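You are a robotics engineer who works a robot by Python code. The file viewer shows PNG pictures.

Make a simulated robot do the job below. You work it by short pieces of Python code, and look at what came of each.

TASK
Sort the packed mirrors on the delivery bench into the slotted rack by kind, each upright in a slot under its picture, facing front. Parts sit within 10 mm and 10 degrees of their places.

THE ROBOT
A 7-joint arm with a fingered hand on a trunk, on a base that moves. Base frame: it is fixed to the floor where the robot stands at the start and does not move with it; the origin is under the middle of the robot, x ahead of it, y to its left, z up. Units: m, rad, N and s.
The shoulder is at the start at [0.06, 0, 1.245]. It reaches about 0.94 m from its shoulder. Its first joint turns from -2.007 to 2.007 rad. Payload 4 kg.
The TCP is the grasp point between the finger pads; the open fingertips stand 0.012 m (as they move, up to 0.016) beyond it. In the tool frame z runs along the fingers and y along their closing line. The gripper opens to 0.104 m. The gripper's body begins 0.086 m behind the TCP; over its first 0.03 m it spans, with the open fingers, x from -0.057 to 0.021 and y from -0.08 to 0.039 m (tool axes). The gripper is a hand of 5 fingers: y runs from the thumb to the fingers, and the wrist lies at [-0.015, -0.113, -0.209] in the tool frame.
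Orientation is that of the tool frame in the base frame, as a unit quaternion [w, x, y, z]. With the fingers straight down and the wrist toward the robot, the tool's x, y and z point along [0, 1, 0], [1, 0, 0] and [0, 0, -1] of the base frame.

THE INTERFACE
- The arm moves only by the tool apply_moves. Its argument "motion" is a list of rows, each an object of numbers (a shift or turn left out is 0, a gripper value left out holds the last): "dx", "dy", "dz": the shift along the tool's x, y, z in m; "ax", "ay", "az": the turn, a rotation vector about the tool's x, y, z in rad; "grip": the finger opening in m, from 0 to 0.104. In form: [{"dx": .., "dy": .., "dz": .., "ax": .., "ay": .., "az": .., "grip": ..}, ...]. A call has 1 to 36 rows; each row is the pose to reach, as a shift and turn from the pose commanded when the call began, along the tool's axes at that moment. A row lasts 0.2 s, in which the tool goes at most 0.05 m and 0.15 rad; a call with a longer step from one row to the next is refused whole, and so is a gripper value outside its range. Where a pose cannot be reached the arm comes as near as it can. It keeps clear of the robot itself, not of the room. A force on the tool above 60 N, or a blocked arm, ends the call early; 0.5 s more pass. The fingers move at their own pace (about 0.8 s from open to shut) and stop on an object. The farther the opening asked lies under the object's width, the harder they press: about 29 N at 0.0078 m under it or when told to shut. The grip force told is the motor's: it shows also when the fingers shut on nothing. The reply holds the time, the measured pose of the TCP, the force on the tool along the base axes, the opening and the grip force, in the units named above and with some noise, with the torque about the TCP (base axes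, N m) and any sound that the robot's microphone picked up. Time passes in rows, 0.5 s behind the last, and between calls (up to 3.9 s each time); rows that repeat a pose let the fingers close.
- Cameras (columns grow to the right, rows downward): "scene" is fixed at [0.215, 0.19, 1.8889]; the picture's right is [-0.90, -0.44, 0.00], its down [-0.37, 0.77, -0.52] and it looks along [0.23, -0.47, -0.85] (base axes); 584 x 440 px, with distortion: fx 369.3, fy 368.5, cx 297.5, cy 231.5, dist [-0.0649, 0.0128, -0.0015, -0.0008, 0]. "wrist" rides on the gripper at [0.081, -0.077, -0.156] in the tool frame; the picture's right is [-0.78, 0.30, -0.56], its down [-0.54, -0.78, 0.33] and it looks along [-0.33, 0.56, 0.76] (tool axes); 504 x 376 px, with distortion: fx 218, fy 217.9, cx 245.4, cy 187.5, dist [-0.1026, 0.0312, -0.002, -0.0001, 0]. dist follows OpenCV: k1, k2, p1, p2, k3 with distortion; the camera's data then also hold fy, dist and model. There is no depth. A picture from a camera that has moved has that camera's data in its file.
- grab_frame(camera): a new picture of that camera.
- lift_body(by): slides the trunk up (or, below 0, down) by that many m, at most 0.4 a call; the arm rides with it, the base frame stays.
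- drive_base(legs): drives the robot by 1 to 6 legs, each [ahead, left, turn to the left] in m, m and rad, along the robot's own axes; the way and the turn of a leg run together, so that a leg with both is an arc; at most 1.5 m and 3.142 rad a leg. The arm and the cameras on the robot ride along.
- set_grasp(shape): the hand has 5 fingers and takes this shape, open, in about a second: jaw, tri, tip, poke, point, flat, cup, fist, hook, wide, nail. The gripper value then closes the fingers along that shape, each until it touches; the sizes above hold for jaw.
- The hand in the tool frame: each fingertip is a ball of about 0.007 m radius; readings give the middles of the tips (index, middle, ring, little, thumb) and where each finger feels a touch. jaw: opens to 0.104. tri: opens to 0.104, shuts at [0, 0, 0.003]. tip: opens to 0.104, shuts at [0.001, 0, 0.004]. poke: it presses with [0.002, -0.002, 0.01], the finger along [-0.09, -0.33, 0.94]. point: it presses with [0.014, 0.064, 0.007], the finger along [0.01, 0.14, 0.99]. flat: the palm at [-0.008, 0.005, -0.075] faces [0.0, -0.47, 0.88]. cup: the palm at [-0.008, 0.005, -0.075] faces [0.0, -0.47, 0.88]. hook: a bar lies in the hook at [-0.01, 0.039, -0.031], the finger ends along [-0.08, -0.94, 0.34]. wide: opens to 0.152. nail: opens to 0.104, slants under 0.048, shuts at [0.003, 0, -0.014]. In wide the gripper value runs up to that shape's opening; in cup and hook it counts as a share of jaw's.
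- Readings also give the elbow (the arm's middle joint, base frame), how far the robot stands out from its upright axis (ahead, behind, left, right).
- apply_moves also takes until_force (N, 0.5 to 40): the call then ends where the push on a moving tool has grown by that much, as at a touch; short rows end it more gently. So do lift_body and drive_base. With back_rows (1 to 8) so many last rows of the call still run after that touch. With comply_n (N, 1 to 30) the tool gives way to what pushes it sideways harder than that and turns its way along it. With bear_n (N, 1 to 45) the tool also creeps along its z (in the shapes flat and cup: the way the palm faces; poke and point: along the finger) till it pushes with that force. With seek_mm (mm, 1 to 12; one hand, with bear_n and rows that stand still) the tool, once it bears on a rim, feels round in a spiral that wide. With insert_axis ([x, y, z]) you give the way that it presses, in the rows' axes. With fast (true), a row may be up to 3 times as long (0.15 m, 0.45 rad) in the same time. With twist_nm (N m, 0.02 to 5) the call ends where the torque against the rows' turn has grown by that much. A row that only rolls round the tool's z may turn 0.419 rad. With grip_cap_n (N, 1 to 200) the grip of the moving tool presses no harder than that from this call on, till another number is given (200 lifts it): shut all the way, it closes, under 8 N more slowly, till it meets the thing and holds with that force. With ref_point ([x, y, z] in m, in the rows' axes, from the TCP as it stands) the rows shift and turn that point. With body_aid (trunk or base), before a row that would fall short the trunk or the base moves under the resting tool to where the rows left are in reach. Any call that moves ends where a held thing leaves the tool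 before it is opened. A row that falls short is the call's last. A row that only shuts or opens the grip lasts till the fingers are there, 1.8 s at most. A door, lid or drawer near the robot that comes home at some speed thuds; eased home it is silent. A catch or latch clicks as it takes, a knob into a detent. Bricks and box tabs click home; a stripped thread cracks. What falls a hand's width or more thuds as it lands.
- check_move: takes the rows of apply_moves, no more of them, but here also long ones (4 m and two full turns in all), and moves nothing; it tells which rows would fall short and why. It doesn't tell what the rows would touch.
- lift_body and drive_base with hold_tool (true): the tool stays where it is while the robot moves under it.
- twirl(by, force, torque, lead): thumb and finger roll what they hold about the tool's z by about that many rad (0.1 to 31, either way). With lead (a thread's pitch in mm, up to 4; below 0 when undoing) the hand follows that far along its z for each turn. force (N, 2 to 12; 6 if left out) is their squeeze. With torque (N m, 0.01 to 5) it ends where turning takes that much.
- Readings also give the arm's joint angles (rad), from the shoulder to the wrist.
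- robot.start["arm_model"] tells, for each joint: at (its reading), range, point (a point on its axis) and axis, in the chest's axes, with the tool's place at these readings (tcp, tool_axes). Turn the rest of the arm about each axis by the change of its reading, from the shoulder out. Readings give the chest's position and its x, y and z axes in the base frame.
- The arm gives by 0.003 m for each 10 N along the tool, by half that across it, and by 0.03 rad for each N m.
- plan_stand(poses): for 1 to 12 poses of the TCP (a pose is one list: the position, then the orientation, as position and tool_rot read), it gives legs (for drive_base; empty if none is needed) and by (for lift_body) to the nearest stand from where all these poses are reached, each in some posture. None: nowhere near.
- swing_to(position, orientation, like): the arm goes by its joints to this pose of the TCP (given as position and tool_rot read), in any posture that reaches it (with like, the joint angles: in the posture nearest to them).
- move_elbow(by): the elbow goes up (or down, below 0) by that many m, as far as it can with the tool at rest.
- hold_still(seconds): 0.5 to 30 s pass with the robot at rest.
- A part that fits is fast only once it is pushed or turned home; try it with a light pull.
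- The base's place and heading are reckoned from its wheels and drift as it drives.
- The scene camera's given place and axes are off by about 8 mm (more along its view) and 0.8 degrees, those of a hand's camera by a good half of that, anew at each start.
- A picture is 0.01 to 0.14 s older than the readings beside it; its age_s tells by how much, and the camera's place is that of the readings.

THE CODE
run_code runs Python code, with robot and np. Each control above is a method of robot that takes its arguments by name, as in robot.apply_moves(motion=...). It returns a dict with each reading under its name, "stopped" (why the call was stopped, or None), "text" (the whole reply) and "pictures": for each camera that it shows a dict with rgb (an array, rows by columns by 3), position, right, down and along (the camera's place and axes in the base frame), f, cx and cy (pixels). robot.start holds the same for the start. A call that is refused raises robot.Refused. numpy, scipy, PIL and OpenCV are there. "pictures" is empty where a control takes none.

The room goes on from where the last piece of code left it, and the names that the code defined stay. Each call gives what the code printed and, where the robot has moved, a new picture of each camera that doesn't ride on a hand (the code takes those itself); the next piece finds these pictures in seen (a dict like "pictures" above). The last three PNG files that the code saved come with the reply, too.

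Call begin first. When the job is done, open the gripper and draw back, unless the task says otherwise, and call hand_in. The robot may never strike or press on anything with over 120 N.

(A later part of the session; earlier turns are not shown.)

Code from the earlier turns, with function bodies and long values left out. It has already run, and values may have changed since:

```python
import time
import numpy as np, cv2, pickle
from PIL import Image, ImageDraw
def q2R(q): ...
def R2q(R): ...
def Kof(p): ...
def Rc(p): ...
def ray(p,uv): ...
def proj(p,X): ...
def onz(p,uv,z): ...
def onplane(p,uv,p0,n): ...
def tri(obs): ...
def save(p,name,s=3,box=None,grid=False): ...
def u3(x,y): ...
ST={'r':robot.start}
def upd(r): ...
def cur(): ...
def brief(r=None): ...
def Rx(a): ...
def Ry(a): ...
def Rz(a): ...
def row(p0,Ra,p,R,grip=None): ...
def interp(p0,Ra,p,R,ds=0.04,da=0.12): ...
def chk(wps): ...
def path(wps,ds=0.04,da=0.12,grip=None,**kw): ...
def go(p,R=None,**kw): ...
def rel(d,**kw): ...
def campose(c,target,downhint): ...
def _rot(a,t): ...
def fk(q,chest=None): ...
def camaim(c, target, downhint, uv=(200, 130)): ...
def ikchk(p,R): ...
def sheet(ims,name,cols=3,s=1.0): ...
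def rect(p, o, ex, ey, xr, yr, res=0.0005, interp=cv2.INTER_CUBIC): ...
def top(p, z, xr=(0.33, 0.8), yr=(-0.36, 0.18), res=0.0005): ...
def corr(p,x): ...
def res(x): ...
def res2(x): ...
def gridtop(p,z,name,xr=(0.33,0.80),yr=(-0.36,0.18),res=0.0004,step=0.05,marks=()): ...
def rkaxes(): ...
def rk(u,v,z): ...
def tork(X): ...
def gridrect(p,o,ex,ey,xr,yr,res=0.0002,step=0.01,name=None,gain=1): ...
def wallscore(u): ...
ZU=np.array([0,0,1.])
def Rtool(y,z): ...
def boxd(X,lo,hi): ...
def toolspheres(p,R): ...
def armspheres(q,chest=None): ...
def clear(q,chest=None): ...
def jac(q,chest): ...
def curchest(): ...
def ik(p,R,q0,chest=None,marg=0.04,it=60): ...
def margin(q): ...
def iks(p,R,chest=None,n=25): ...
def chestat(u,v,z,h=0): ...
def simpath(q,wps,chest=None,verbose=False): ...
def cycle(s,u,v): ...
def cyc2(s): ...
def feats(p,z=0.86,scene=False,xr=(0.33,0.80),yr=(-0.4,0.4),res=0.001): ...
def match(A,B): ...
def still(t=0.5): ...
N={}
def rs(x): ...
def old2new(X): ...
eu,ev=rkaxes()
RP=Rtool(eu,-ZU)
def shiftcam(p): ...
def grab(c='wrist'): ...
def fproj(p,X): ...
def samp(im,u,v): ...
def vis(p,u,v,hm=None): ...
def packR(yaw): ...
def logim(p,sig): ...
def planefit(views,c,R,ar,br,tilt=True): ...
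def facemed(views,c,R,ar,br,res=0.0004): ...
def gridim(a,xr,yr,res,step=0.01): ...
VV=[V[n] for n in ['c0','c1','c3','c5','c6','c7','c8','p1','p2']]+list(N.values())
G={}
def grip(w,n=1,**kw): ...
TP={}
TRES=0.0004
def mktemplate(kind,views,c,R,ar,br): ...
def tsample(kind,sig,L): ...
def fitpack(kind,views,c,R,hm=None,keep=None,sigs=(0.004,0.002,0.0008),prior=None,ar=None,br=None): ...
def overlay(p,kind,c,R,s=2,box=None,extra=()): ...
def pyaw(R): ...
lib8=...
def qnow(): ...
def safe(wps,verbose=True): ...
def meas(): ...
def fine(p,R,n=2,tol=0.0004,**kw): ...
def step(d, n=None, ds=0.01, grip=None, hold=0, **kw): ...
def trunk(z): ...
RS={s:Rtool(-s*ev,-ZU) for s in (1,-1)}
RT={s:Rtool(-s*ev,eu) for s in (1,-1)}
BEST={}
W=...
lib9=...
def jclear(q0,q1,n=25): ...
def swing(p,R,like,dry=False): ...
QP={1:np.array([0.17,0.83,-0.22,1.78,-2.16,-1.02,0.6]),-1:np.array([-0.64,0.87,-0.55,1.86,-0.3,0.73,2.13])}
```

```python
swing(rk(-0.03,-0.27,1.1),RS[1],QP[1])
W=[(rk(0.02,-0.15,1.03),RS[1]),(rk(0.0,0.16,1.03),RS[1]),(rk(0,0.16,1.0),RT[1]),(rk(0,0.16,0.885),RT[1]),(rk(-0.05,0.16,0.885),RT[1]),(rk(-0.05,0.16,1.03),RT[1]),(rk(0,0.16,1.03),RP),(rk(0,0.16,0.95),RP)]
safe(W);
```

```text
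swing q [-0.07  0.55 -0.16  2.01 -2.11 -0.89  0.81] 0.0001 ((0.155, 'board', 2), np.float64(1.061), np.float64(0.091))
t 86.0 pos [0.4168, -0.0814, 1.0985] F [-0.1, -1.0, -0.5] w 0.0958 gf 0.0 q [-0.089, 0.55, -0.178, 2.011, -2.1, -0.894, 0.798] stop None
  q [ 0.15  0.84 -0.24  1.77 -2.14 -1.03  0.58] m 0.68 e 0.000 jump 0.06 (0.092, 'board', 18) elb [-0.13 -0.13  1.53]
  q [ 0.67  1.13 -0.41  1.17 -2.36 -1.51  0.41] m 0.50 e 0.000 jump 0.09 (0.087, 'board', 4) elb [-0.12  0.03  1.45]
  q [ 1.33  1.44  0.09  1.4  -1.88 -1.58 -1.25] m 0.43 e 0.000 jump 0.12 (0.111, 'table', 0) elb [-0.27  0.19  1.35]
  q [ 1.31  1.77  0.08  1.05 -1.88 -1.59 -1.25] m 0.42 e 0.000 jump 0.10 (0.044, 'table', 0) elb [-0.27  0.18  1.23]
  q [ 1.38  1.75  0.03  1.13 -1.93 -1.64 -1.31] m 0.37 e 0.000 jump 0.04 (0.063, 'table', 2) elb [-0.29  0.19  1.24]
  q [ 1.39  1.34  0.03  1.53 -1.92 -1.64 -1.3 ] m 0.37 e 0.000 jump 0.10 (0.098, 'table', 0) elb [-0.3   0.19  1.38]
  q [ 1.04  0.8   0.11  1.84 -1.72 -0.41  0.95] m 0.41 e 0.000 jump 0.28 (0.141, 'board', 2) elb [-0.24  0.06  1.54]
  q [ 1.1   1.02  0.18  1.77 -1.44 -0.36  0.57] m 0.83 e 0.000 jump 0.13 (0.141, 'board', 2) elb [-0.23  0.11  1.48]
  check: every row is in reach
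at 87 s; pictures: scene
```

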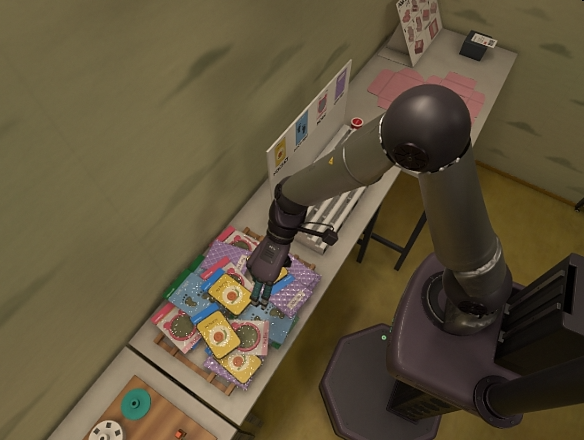

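```python
def rackwire():
    E=[]
    for i in range(5):
        u=0.0005+0.0323*i; z=0.841+0.018*i
        for j in range(4):
            a,b=VD[j]+0.002,VD[j+1]-0.002
            E.append([rk(u-0.0065,a,z),rk(u+0.0065,a,z),rk(u+0.0065,b,z),rk(u-0.0065,b,z),rk(u-0.0065,a,z)])
    return E
VD=[0.0,0.0995,0.2257,0.3425,0.4625]
brief(path(W[:2])); still(); N['k1']=grab()
brief(go(rk(-0.03,0.16,1.0),RT[1])); still(); N['k2']=grab()
brief(go(rk(-0.03,0.16,0.90),RT[1],ds=0.02)); still(); N['k3']=grab(); print(ST['r']['chest position'])
sheet([overlay(N[k],None,0,0,1.9,extra=rackwire()) for k in ('k1','k2','k3')]+[save(grab('scene'),'t.png',4,(250,130,490,310))],'a.png',2)
```

```text
t 92.4 pos [0.4051, -0.5126, 1.0305] F [0.2, -0.2, 0.3] w 0.0958 gf 0.1 q [0.663, 1.126, -0.426, 1.183, -2.354, -1.515, 0.407] stop None
    joints allow a turn about the tool's z of: [5.76, -3.665]
t 96.4 pos [0.3757, -0.5097, 1.0008] F [0.4, 0.1, 0.2] w 0.0958 gf 0.2 q [1.361, 1.419, 0.054, 1.452, -1.904, -1.609, -1.299] stop None
    joints allow a turn about the tool's z of: [4.538, -1.396]
t 98.8 pos [0.3782, -0.5094, 0.8989] F [-0.5, 0.0, 1.1] w 0.0958 gf 0.0 q [1.358, 1.695, 0.056, 1.18, -1.911, -1.609, -1.309] stop None
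    joints allow a turn about the tool's z of: [0.698, -1.396]
[-0.0131, -0.1789, 1.2946]
at 102 s; pictures: scene, t.png, a.png
```

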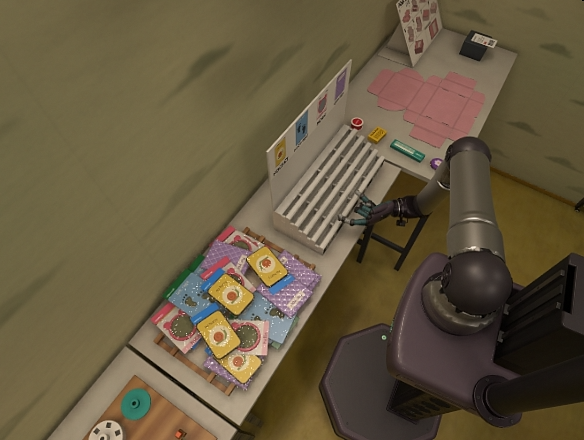

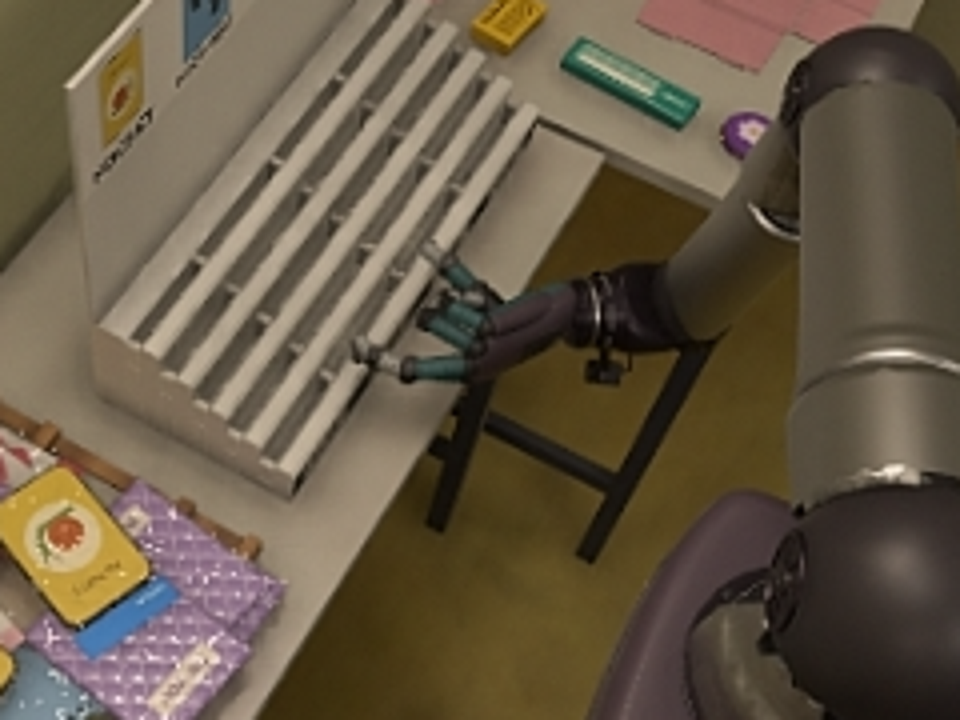

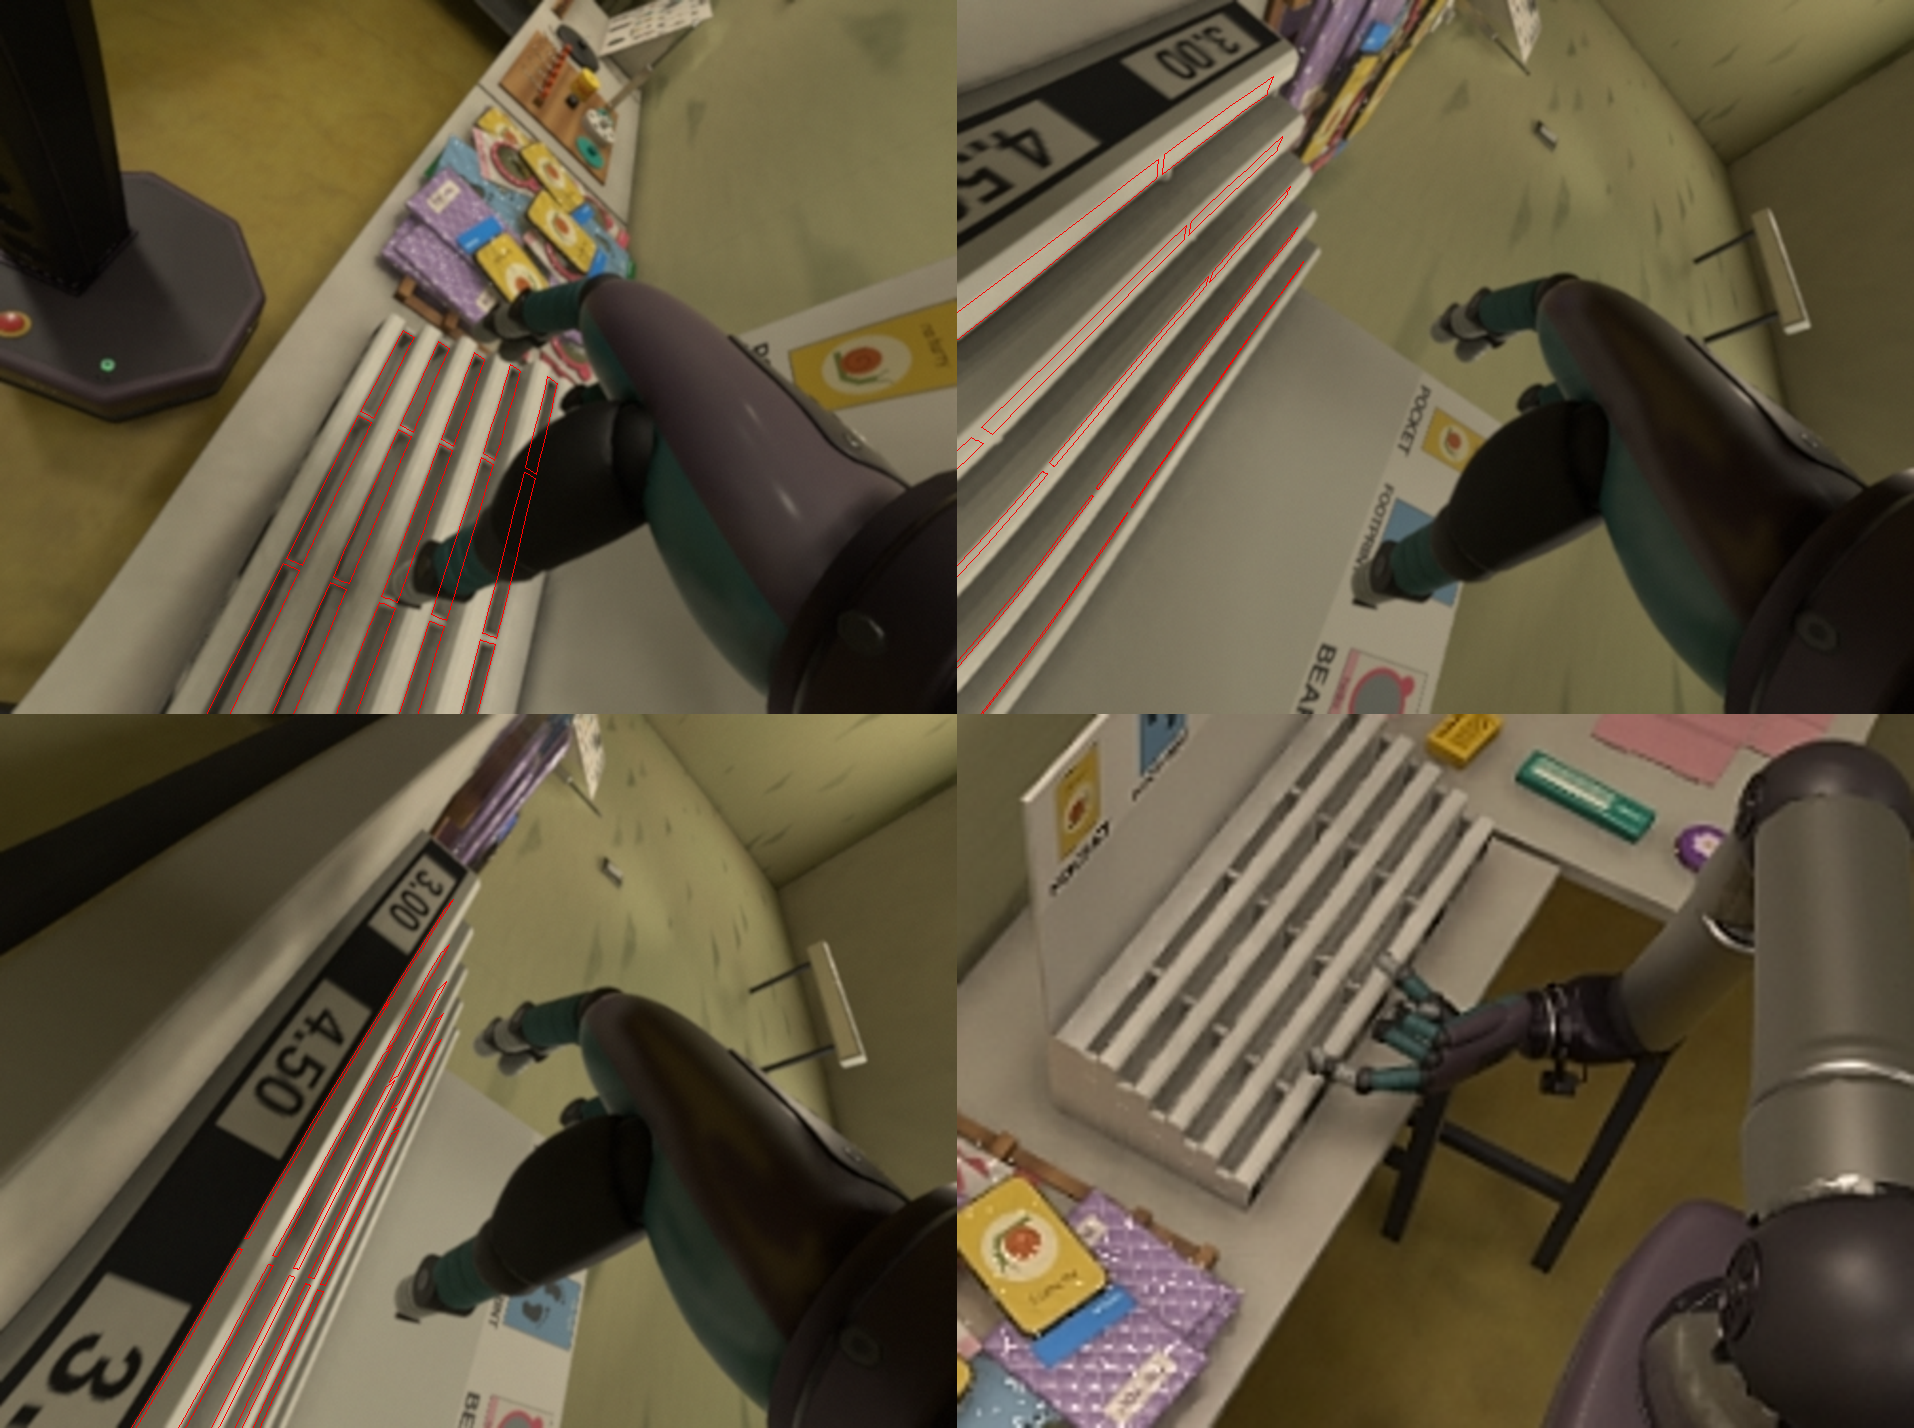

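```python
W=[(rk(-0.05,0.16,0.90),RT[1]),(rk(-0.05,0.16,1.03),RT[1]),(rk(0,0.16,1.03),RP)]
brief(path(W)); still(); N['k4']=grab()
R=Rz(45)@RP
W=[(rk(0.03,0.40,1.03),R)]; o,t=safe(W)
if 'every' in t: brief(path(W)); still(); N['k5']=grab()
def rackstrip(p,vr=(-0.02,0.48),res=0.0003):
    L=[]
    for i in range(4,-1,-1):
        u=0.0005+0.0323*i; a=rect(p,rk(u,0,0.8415+0.018*i),ev,eu,vr,(-0.016,0.016),res)[0]
        im=Image.fromarray(np.clip(a*1.0,0,255).astype(np.uint8)); d=ImageDraw.Draw(im)
        for j in range(4):
            d.rectangle([(VD[j]+0.002-vr[0])/res,(0.016-0.0065)/res,(VD[j+1]-0.002-vr[0])/res,(0.016+0.0065)/res],outline=(255,0,0))
        L.append(im)
    S=Image.new('RGB',(L[0].width,L[0].height*5))
    for k,i in enumerate(L): S.paste(i,(0,k*i.height))
    return S
sheet([rackstrip(N[k]) for k in ('k1','k4','k5') if k in N],'a.png',1)
```

```text
t 108.7 pos [0.4042, -0.514, 1.0312] F [0.4, -0.2, 0.0] w 0.0958 gf 0.0 q [1.011, 0.778, 0.07, 1.847, -1.726, -0.433, 0.972] stop None
    joints allow a turn about the tool's z of: [0.175, -5.236]
  q [ 1.16  1.61 -0.13  0.07 -2.39 -1.61  1.27] m 0.04 e 0.019 jump 0.37 (0.1, 'board', 2) elb [-0.22  0.17  1.28]
  check: would fall short: row 1 (row 1: joint 4 at its end (1 is at the shoulder); short by 0.02 m and 0.07 rad; no clear posture reaches the last pose from here; it does with the base 0.0 m ahead and -0.1 to the left; it does with the tool turned by [-0.401, -0.332, 0.0] rad about the base axes; with body_aid the robot looks for a place from which the rows are in reach)
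at 110 s; pictures: scene, a.png
```

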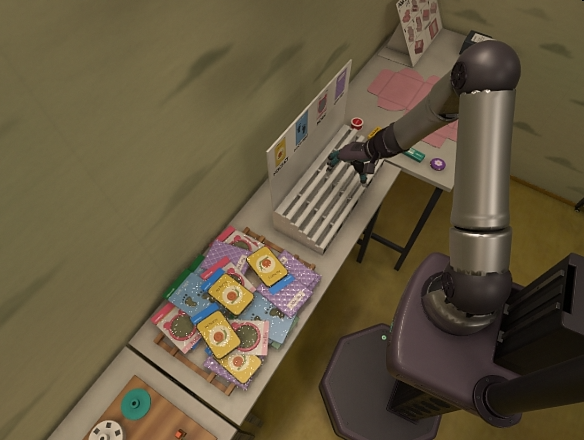

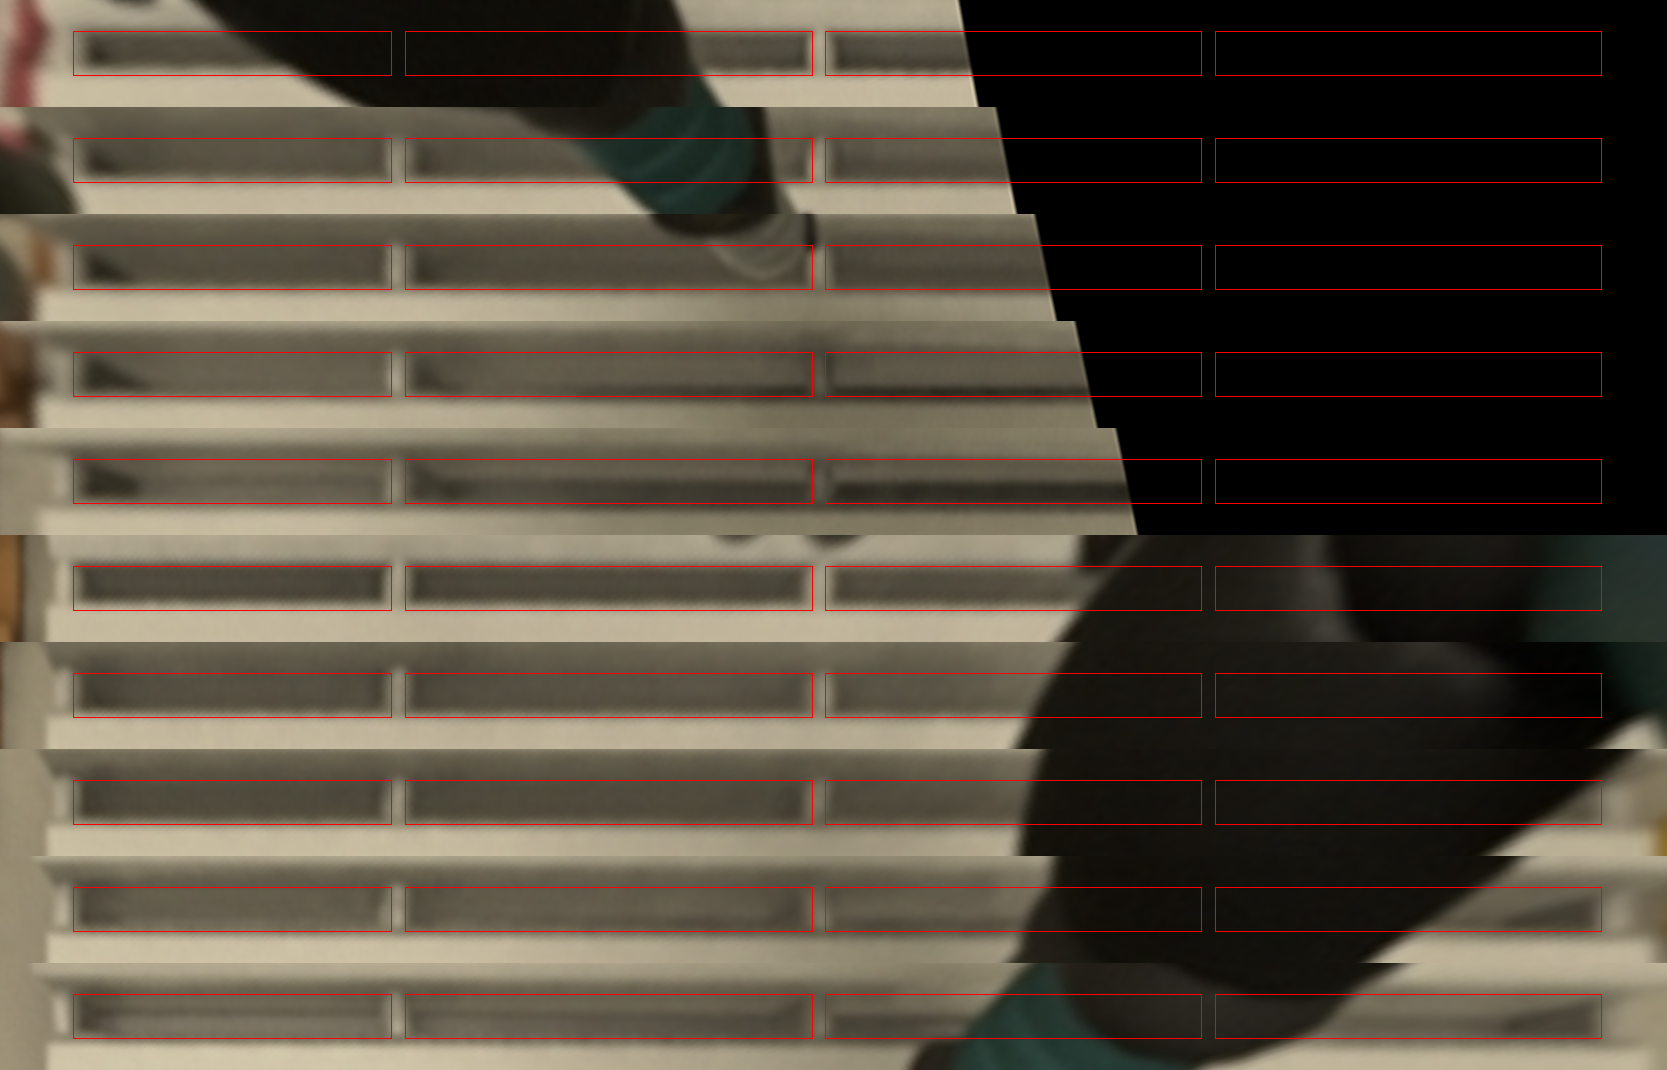

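```python
def sideR(Rp,opt):
    # opt 1: index toward the pack's bottom (thumb on the pack's right); opt 2: the other way
    return Rtool(-Rp[:,0] if opt==1 else Rp[:,0],-Rp[:,2])
c,Rp=G['Y2']; Rg=sideR(Rp,1); pg=c+Rp[:,1]*0.008
W=[(rk(0.0,-0.15,1.05),RS[1]),(pg+[0,0,0.10],Rg),(pg+[0,0,0.03],Rg)]
o,t=safe(W)
if 'every' in t:
    brief(path(W[:2])); still(); a=grab(); brief(path(W[2:],ds=0.02)); grip(0.099); fine(pg+[0,0,0.03],Rg); b=grab()
    cc,RR,q=fitpack('Y',[a,b],c,Rp,sigs=(0.002,0.0008)); print(cc-c,RR[:,2],pyaw(RR),q); print(b['tp']-pg)
    sheet([overlay(p,'Y',cc,RR,1.9) for p in (a,b)],'a.png',2)
```

```text
q [ 0.51  0.74  0.2   1.86 -2.47 -0.85  0.8 ] m 0.39 e 0.000 jump 0.05 (0.117, 'board', 4) elb [-0.17 -0.05  1.55]
  q [ 0.16  1.13  0.2   1.34 -2.42 -0.74  1.14] m 0.41 e 0.000 jump 0.08 (0.084, 'board', 18) elb [-0.07 -0.12  1.44]
  q [ 0.17  1.3   0.21  1.25 -2.41 -0.68  1.07] m 0.45 e 0.000 jump 0.06 (0.119, 'board', 17) elb [-0.05 -0.12  1.39]
  check: every row is in reach
t 117.1 pos [0.5856, -0.0804, 0.9623] F [-0.8, 0.5, 0.5] w 0.0958 gf 0.0 q [0.173, 1.131, 0.206, 1.354, -2.424, -0.731, 1.129] stop None
    joints allow a turn about the tool's z of: [3.665, -4.712]
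t 119.1 pos [0.5884, -0.0775, 0.8935] F [-0.2, 0.1, -0.7] w 0.0958 gf 0.0 q [0.169, 1.302, 0.218, 1.25, -2.416, -0.682, 1.072] stop None
    joints allow a turn about the tool's z of: [3.84, -4.712]
[ 0.0016  0.0008 -0.0052] [-0.0086 -0.0623  0.998 ] -11.516661756177346 [0.52 0.43]
[ 0.0012 -0.0017  0.03  ]
at 121 s; pictures: scene, a.png
```

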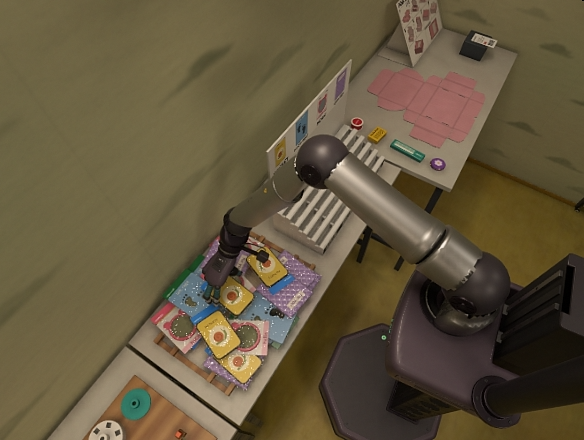

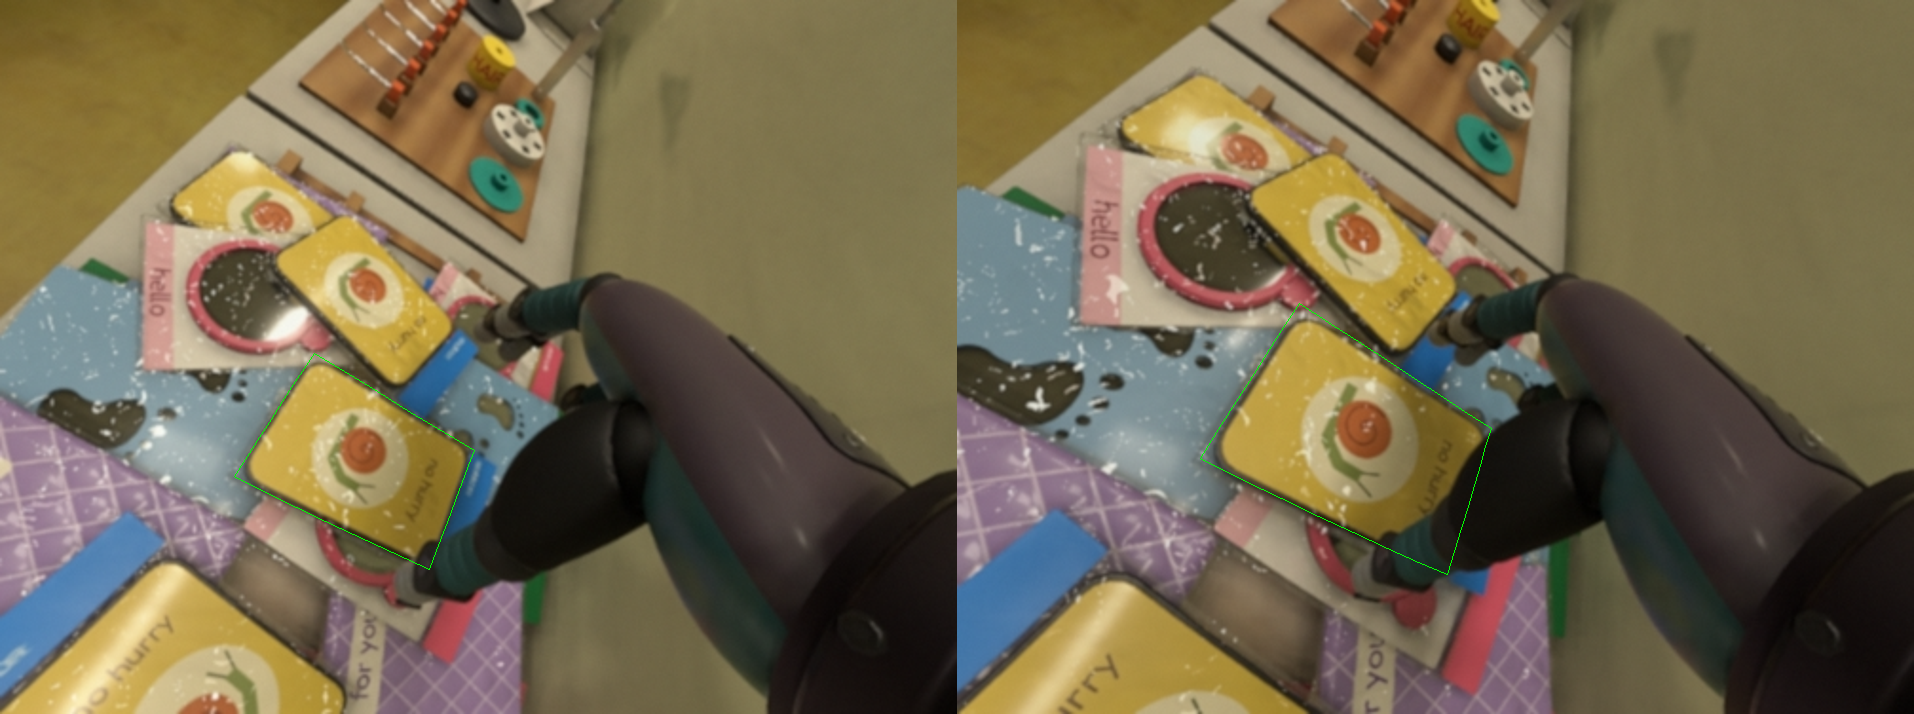

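```python
lib10=r'''
def fitpack(kind,views,c,R,hm=None,keep=None,sigs=(0.005,0.003,0.002),prior=None,ar=None,br=None,its=6,dbg=False):
    t=TP[kind]; ar=ar or t['far']; br=br or t['fbr']; res=0.001; pad=0.008
    xs=np.arange(ar[0]-pad,ar[1]+pad,res); ys=np.arange(br[0]-pad,br[1]+pad,res); A,B=np.meshgrid(xs,ys); L=np.stack([A,B,0*A],-1)
    m0=(A>=ar[0])&(A<=ar[1])&(B>=br[0])&(B<=br[1])
    if keep is not None: m0&=keep(A,B)
    T0=cv2.remap(t['im'],((A-t['ar'][0])/TRES).astype(np.float32),((t['br'][1]-B)/TRES).astype(np.float32),cv2.INTER_LINEAR,borderMode=cv2.BORDER_REPLICATE).astype(np.float32)
    if 'mask' in t: m0&=t['mask'](A,B)
    c=np.array(c,float); x=np.zeros(6); fl=lambda a: np.sqrt(a+5)/5
    def pose(x): return c+R@x[:3],R@cv2.Rodrigues(x[3:])[0]
    def mblur(a,w,s):
        s=max(s/res,0.3); return cv2.GaussianBlur(a*w[...,None],(0,0),s)/np.maximum(cv2.GaussianBlur(w,(0,0),s),1e-3)[...,None]
    for sig in sigs:
        for it in range(its):
            cc,RR=pose(x); X=cc+L@RR.T; H=np.zeros((6,6)); g=np.zeros(6); cost=[]; D=[]
            for p in views:
                u,v=fproj(p,X); o=m0&vis(p,u,v,hm)
                if o.sum()<150: cost.append(0); continue
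                I=cv2.remap(p['rgb'],u.astype(np.float32),v.astype(np.float32),cv2.INTER_CUBIC).astype(np.float32)
                op=cv2.morphologyEx(I,cv2.MORPH_OPEN,np.ones((5,5))); gl=cv2.dilate(((I-op).min(2)>28).astype(np.uint8),np.ones((3,3)))>0
                wv=(o&~gl).astype(np.float32)+1e-4
                sv=np.linalg.norm(cc-p['position'])/p['f']*1.0; st=t.get('sig',0.0016); sg=max(sig,sv,st)
                Ib=fl(mblur(I,wv,np.sqrt(sg**2-sv**2))); Tb=fl(mblur(T0,wv,np.sqrt(sg**2-st**2)))
                gy,gx=np.gradient((Ib+Tb)/2,res,axis=(0,1))
                oo=o&~gl; oo[::2]=False; oo[:,::2]=False
                Lp=L[oo]; d=Lp-RR.T@(p['position']-cc)
                Z=np.zeros(len(Lp)); O=Z+1
                dX=np.stack([np.c_[O,Z,Z],np.c_[Z,O,Z],np.c_[Z,Z,O],np.c_[Z,Z,Lp[:,1]],np.c_[Z,Z,-Lp[:,0]],np.c_[-Lp[:,1],Lp[:,0],Z]],-1)
                dab=dX[:,:2]-(d[:,:2]/d[:,2:3])[:,:,None]*dX[:,2:3]
                J=gx[oo][:,:,None]*dab[:,0][:,None]+gy[oo][:,:,None]*dab[:,1][:,None]
                r=Ib[oo]-Tb[oo]; Bv=np.c_[O,Lp[:,:2]*10,Tb[oo].mean(1)-Tb[oo].mean()]
                e=r-np.median(r,0)
                for _ in range(3):
                    w=1/(1+(e**2).sum(1)/0.13**2); Pm=np.linalg.solve(Bv.T@(Bv*w[:,None])+np.diag([1e-6,1e-3,1e-3,0.02*len(w)*0.02]),(Bv*w[:,None]).T); e=r-Bv@(Pm@r)
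                J=J-np.einsum('nb,bck->nck',Bv,np.einsum('bn,nck->bck',Pm,J)); Jw=(J*w[:,None,None]).reshape(-1,6)
                H+=Jw.T@J.reshape(-1,6); g+=Jw.T@e.ravel(); cost.append(np.mean(w)); D.append((Ib,Tb,o))
            if prior is not None:
                Wp=np.diag(0.1/np.array(prior)**2); H=H+Wp; g=g+Wp@x
            x=x-1.3*np.linalg.solve(H+1e-5*np.diag(np.diag(H)),g)
    if dbg: ST['dbg']=D
    return (*pose(x),np.round(cost,2))
'''
open('lib10.py','w').write(lib10); exec(lib10)
t0=time.time()
for vs in ([a],[b],[a,b],list(N.values())[:3],VV):
    cc,RR,q=fitpack('Y',vs,c,Rp); print(cc-c,RR[:,2],pyaw(RR),q)
print(time.time()-t0)
for i in range(4):
    still(); x,Rr=meas(); print(x-pg, cv2.Rodrigues(Rg.T@Rr)[0].ravel(), np.array(ST['r']['position'])-pg)
```

```text
[ 0.0007  0.001  -0.0043] [-0.0274 -0.0964  0.995 ] -11.692561093652468 [0.63]
[ 0.0021  0.0007 -0.0062] [ 0.0073 -0.0887  0.996 ] -10.772112734626647 [0.49]
[ 0.0018  0.0012 -0.0069] [-0.0217 -0.1213  0.9924] -11.319316458790647 [0.61 0.48]
[-0.0002  0.0001  0.0005] [ 0.0108 -0.0061  0.9999] -11.687628855762128 [0.71 0.77 0.75]
[-0.0001  0.      0.0001] [ 0.0108 -0.0019  0.9999] -11.723869698786421 [0.78 0.67 0.75 0.58 0.71 0.81 0.78 0.58 0.87 0.72 0.77 0.74]
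5.148204565048218
[ 0.0011 -0.0013  0.0301] [0.0015 0.     0.0062] [-0.0002 -0.0005  0.0297]
[ 0.0011 -0.0014  0.0301] [ 0.0015 -0.      0.0062] [-0.0002 -0.0006  0.0297]
[ 0.0011 -0.0014  0.0301] [ 0.0015 -0.      0.0062] [-0.0002 -0.0006  0.0296]
[ 0.0011 -0.0014  0.0301] [ 0.0015 -0.      0.0062] [-0.0002 -0.0006  0.0296]
at 123 s; pictures: scene
```

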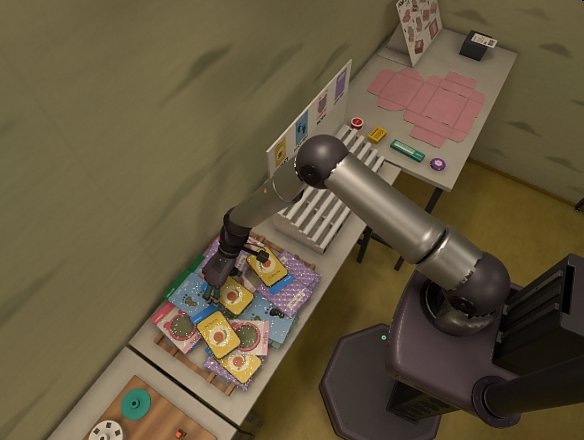

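```python
for nm in ['Y3','Y1']:
    cc,RR,q=fitpack('Y',[a,b],*G[nm]); print(nm,cc-G[nm][0],RR[:,2],pyaw(RR),q)
cc,RR,q=fitpack('Y',[a,b],c,Rp)
ims=[gridim(rect(p,x,R_[:,0],R_[:,1],(-.06,.06),(-.08,.1),0.0004)[0],(-.06,.06),(-.08,.1),0.0004) for x,R_ in ((c,Rp),(cc,RR)) for p in (N[1],N['k1'],a,b)]
sheet(ims,'a.png',4,1.4)
```

```text
Y3 [ 0.001   0.0035 -0.005 ] [-0.0219 -0.0294  0.9993] -26.338970070935655 [0.6  0.67]
Y1 [-0.0007  0.0007  0.0006] [ 0.0322 -0.1134  0.993 ] 153.80134642245673 [0.6  0.58]
at 123 s; pictures: a.png
```

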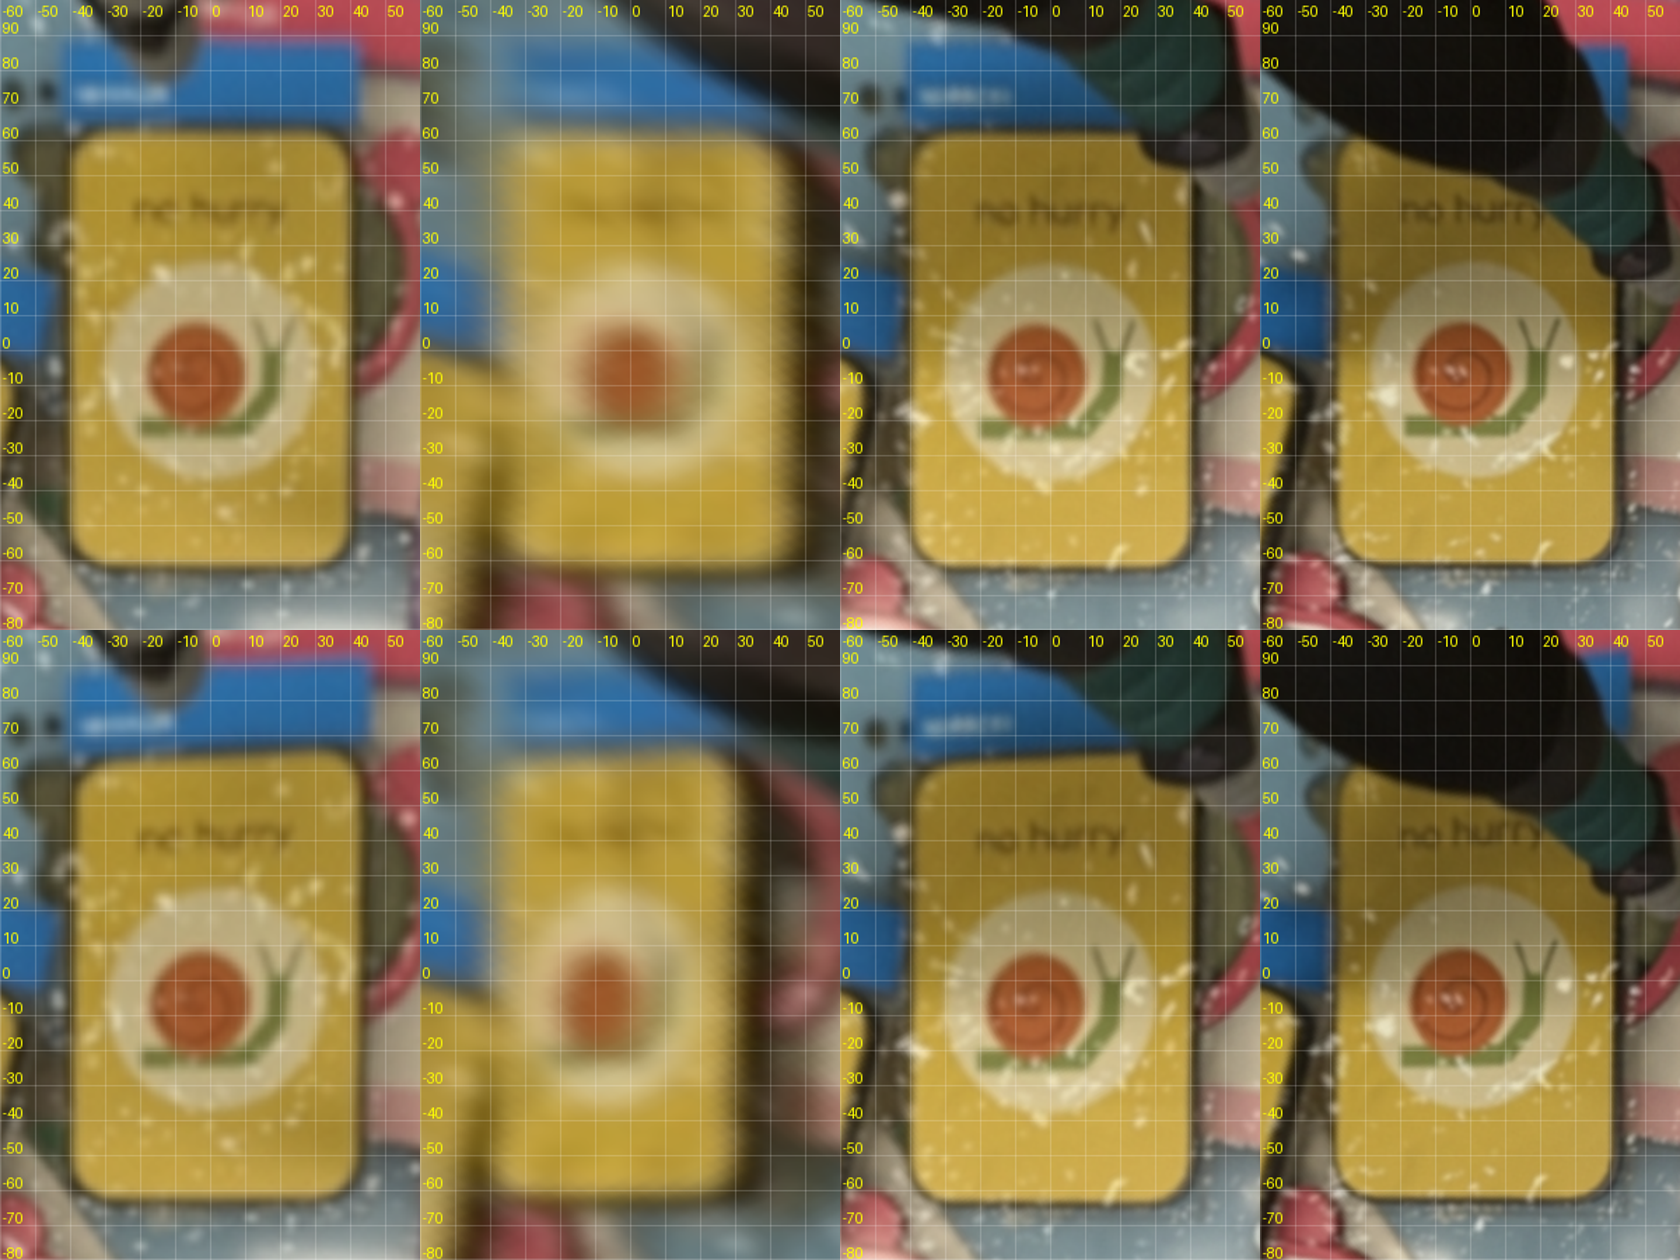

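```python
lib10=lib10.replace("Ib=fl(mblur(I,wv,np.sqrt(sg**2-sv**2))); Tb=fl(mblur(T0,wv,np.sqrt(sg**2-st**2)))",
"Ib=np.log(mblur(I,wv,np.sqrt(sg**2-sv**2))+15); Tb=np.log(mblur(T0,wv,np.sqrt(sg**2-st**2))+15); Ib=Ib-mblur(Ib,wv,sg*2+0.002); Tb=Tb-mblur(Tb,wv,sg*2+0.002); Ib=Ib-0.5*Ib.mean(2,keepdims=True); Tb=Tb-0.5*Tb.mean(2,keepdims=True)").replace("/0.13**2","/0.07**2").replace("Bv=np.c_[O,Lp[:,:2]*10,Tb[oo].mean(1)-Tb[oo].mean()]","Bv=np.c_[O,Lp[:,:2]*10,0*O]").replace("0.1/np.array(prior)","0.03/np.array(prior)").replace("sigs=(0.005,0.003,0.002)","sigs=(0.005,0.003,0.0015)")
open('lib10.py','w').write(lib10); exec(lib10)
TP['Y'].update(far=(-.043,.043),fbr=(-.065,.065))
for vs in ([a],[b],[a,b],[N[0]],[N[1]],[N[2]],list(N.values())[:3],VV):
    cc,RR,q=fitpack('Y',vs,c,Rp); print(cc-c,RR[:,2],round(pyaw(RR),1),q)
for nm in ['Y3','Y1']:
    cc,RR,q=fitpack('Y',[a,b],*G[nm]); print(nm,cc-G[nm][0],RR[:,2],pyaw(RR),q)
```

```text
[ 0.      0.0005 -0.0015] [ 0.0032 -0.0156  0.9999] -11.7 [0.78]
[ 0.0009 -0.0006 -0.0023] [ 0.0151 -0.0141  0.9998] -11.6 [0.76]
[ 0.0008  0.0004 -0.0031] [-0.002  -0.0255  0.9997] -11.6 [0.75 0.72]
[ 0.0001 -0.0003 -0.0009] [ 0.0073 -0.0021  1.    ] -11.6 [0.8]
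[ 0.0003  0.0003 -0.0004] [0.0154 0.001  0.9999] -11.7 [0.79]
[-0.      0.0003  0.    ] [ 0.0079 -0.0097  0.9999] -11.4 [0.74]
[0.     0.0001 0.0001] [ 0.0138 -0.005   0.9999] -11.6 [0.78 0.78 0.74]
[ 0.0001  0.     -0.0003] [ 0.0099 -0.      1.    ] -11.7 [0.75 0.76 0.8  0.71 0.76 0.75 0.76 0.76 0.81 0.78 0.77 0.73]
Y3 [ 0.0011  0.0026 -0.0044] [-0.0133 -0.0218  0.9997] -26.076245824559557 [0.63 0.65]
Y1 [-0.0013  0.0013  0.0084] [0.1044 0.109  0.9885] 154.41857219735093 [0.66 0.54]
at 123 s; pictures: none, as the robot has not moved
```

```python
brief(step([-0.0007,0.001,-0.02],ds=0.01,until_force=3))
r=step([0,0,-0.0105],ds=0.0015,until_force=2); brief(r); x,_=meas(); print(x-pg,r['fingertips'])
save(grab(),'a.png',2.5)
```

```text
t 124.5 pos [0.5856, -0.0793, 0.8747] F [0.2, 0.6, 0.4] w 0.0973 gf 0.0 q [0.171, 1.342, 0.216, 1.232, -2.396, -0.665, 1.045] stop None
    joints allow a turn about the tool's z of: [3.84, -4.712]
t 126.2 pos [0.5855, -0.0781, 0.8635] F [0.1, -0.3, -0.4] w 0.0973 gf 0.1 q [0.168, 1.368, 0.216, 1.213, -2.391, -0.66, 1.035] stop None
    joints allow a turn about the tool's z of: [3.84, -4.712]
[-0.0011  0.0001  0.0013] [[0.0089, 0.057, 0.0044], [-0.0094, 0.057, 0.0036], [-0.0245, -0.0081, -0.0554], [-0.0363, -0.0086, -0.0614], [0.0006, -0.0571, 0.0022]]
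at 126 s; pictures: scene, a.png
```

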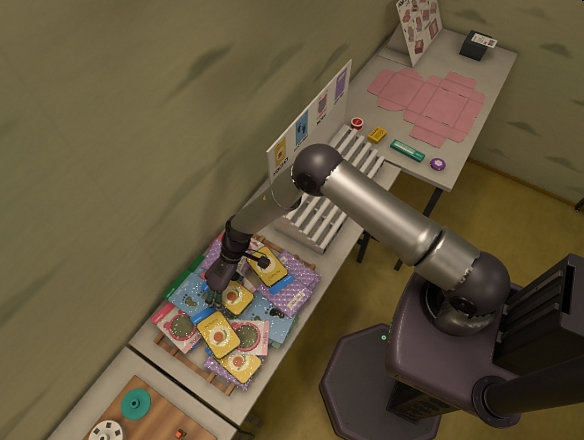

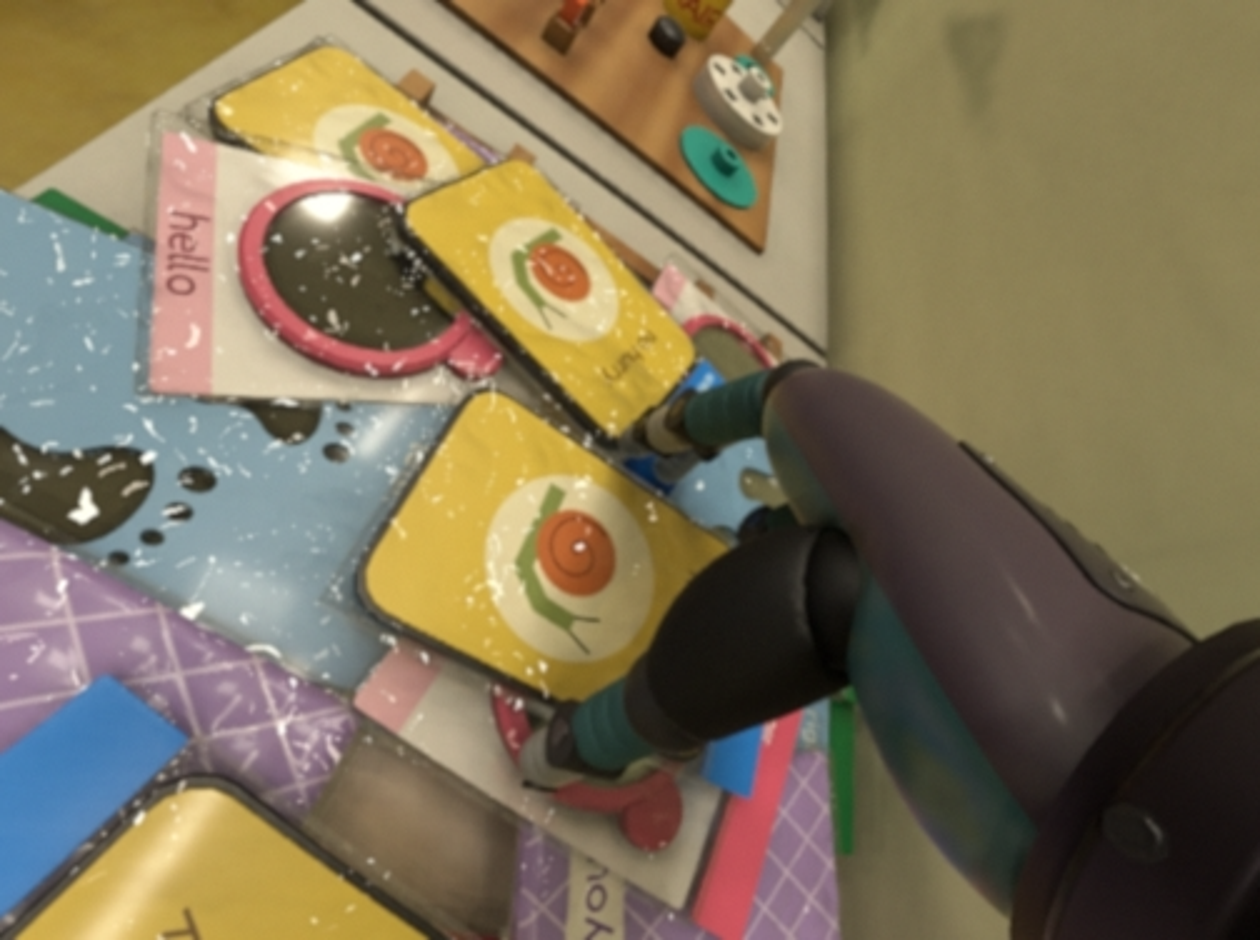

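```python
r=step([0,0,-0.003],ds=0.0005,until_force=1.5,hold=2); brief(r); x,_=meas(); print(x-pg); print(r['text'])
```

```text
t 128.2 pos [0.5854, -0.0775, 0.864] F [-0.1, 1.2, 1.5] w 0.0962 gf 0.0 q [0.166, 1.374, 0.215, 1.208, -2.389, -0.661, 1.033] stop stopped in row 7: the force on the tool changed by as much as was asked; the commanded pose now lies on the row's line, as far along as the tool got
    touch: [[0.0096, 0.056, 0.0094], -, -, -, -]
    joints allow a turn about the tool's z of: [4.014, -4.712]
    stopped in row 7: the force on the tool changed by as much as was asked; the commanded pose now lies on the row's line, as far along as the tool got
[-0.0004  0.0011 -0.001 ]
t: 128.2
position: [0.5854, -0.0775, 0.864]
tool_rot: [-0.007, 0.105, 0.994, 0.0]
contact_force: [-0.1, 1.2, 1.5]
ft_torque: [0.03, -0.01, -0.01]
width: 0.0962
grip_force: 0.0
shape: tri
fingertips: [[0.0095, 0.0561, 0.0028], [-0.0094, 0.057, 0.0036], [-0.0245, -0.0081, -0.0554], [-0.0363, -0.0086, -0.0614], [0.0001, -0.0577, 0.0019]]
touch: [[0.0096, 0.056, 0.0094], -, -, -, -]
joint angles: [0.166, 1.374, 0.215, 1.208, -2.389, -0.661, 1.033]
elbow: [0.3801, -0.23, 1.3623]
joints allow a turn about the tool's z of: [4.014, -4.712]
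trunk travel left (down, up): [-0.875, 0.115]
robot x, y, heading: [-0.0134, -0.1739, 0.005]
stands out: [0.667, 0.276, 0.276, 0.276]
chest position: [-0.0112, -0.1761, 1.2939]
chest axes: [[1.0, 0.0039, -0.0021], [-0.0039, 1.0, -0.0005], [0.0021, 0.0005, 1.0]]
stopped in row 7: the force on the tool changed by as much as was asked; the commanded pose now lies on the row's line, as far along as the tool got
at 128 s; pictures: scene
```

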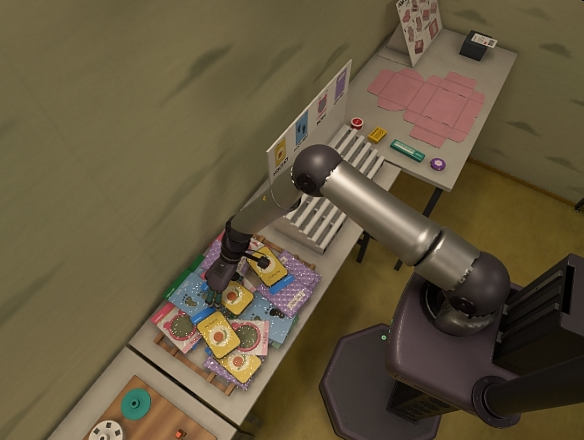

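```python
step([0,0,0.001],n=1)
r=grip(0.0,1,grip_cap_n=10); brief(r); print(r['fingertips']); r=still(); brief(r); x,_=meas(); print(x-pg)
```

```text
t 129.7 pos [0.5858, -0.0788, 0.8641] F [0.4, -1.2, 2.9] w 0.0827 gf 10.4 q [0.168, 1.372, 0.215, 1.208, -2.389, -0.663, 1.035] stop None
    mean force: [-0.1, 0.05, 1.77]
    touch: [[0.0091, 0.045, 0.0067], [-0.0094, 0.0435, 0.0039], -, -, [0.0012, -0.0458, 0.0036]]
    joints allow a turn about the tool's z of: [4.014, -4.712]
[[0.0092, 0.0483, 0.0047], [-0.0096, 0.0482, 0.0051], [-0.0254, -0.0088, -0.0581], [-0.0368, -0.0076, -0.0645], [-0.0002, -0.0496, 0.0027]]
t 130.2 pos [0.5861, -0.0787, 0.8642] F [-0.1, -0.7, 3.1] w 0.0824 gf 9.9 q [0.166, 1.372, 0.215, 1.208, -2.389, -0.661, 1.035] stop None
    mean force: [0.51, -0.73, 3.04]
    touch: [[0.0087, 0.0451, 0.006], [-0.0086, 0.0424, 0.004], -, -, [0.0003, -0.0451, 0.0037]]
[0.     0.0004 0.0003]
at 130 s; pictures: scene
```

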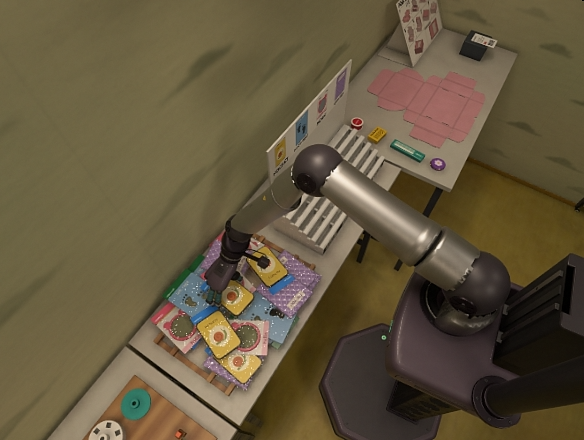

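```python
r=step([0,0,0.02],ds=0.004); brief(r)
r=step([0,0,0.06],ds=0.015); r=still(1.0); brief(r)
p=grab(); tp,tR=p['tp'],p['tR']
HC=Rg.T@(c-pg); HR=Rg.T@Rp
cc,RR,q=fitpack('Y',[p],tp+tR@HC,tR@HR); print(tR.T@(cc-tp),np.degrees(cv2.Rodrigues((tR@HR).T@RR)[0].ravel()),q)
sheet([overlay(p,'Y',tp+tR@HC,tR@HR,1.9),overlay(p,'Y',cc,RR,1.9)],'a.png',2)
```

```text
t 131.5 pos [0.5866, -0.0792, 0.8826] F [0.5, 0.8, -0.3] w 0.0826 gf 9.8 q [0.162, 1.323, 0.204, 1.243, -2.382, -0.672, 1.044] stop None
    touch: [[0.0094, 0.0418, 0.0044], [-0.009, 0.0419, 0.004], -, -, [0.0009, -0.0444, 0.0026]]
    joints allow a turn about the tool's z of: [3.84, -4.712]
t 133.8 pos [0.5851, -0.0774, 0.9442] F [0.6, -0.8, -1.5] w 0.0825 gf 9.8 q [0.157, 1.169, 0.192, 1.337, -2.391, -0.714, 1.105] stop None
    mean force: [-0.04, 0.24, -0.52]
    touch: [[0.0083, 0.0417, 0.0043], [-0.0084, 0.0423, 0.0041], -, -, [0.0, -0.0438, 0.0023]]
[0.0076 0.     0.0019] [0.921  0.3014 0.6517] [0.73]
at 134 s; pictures: scene, a.png
```

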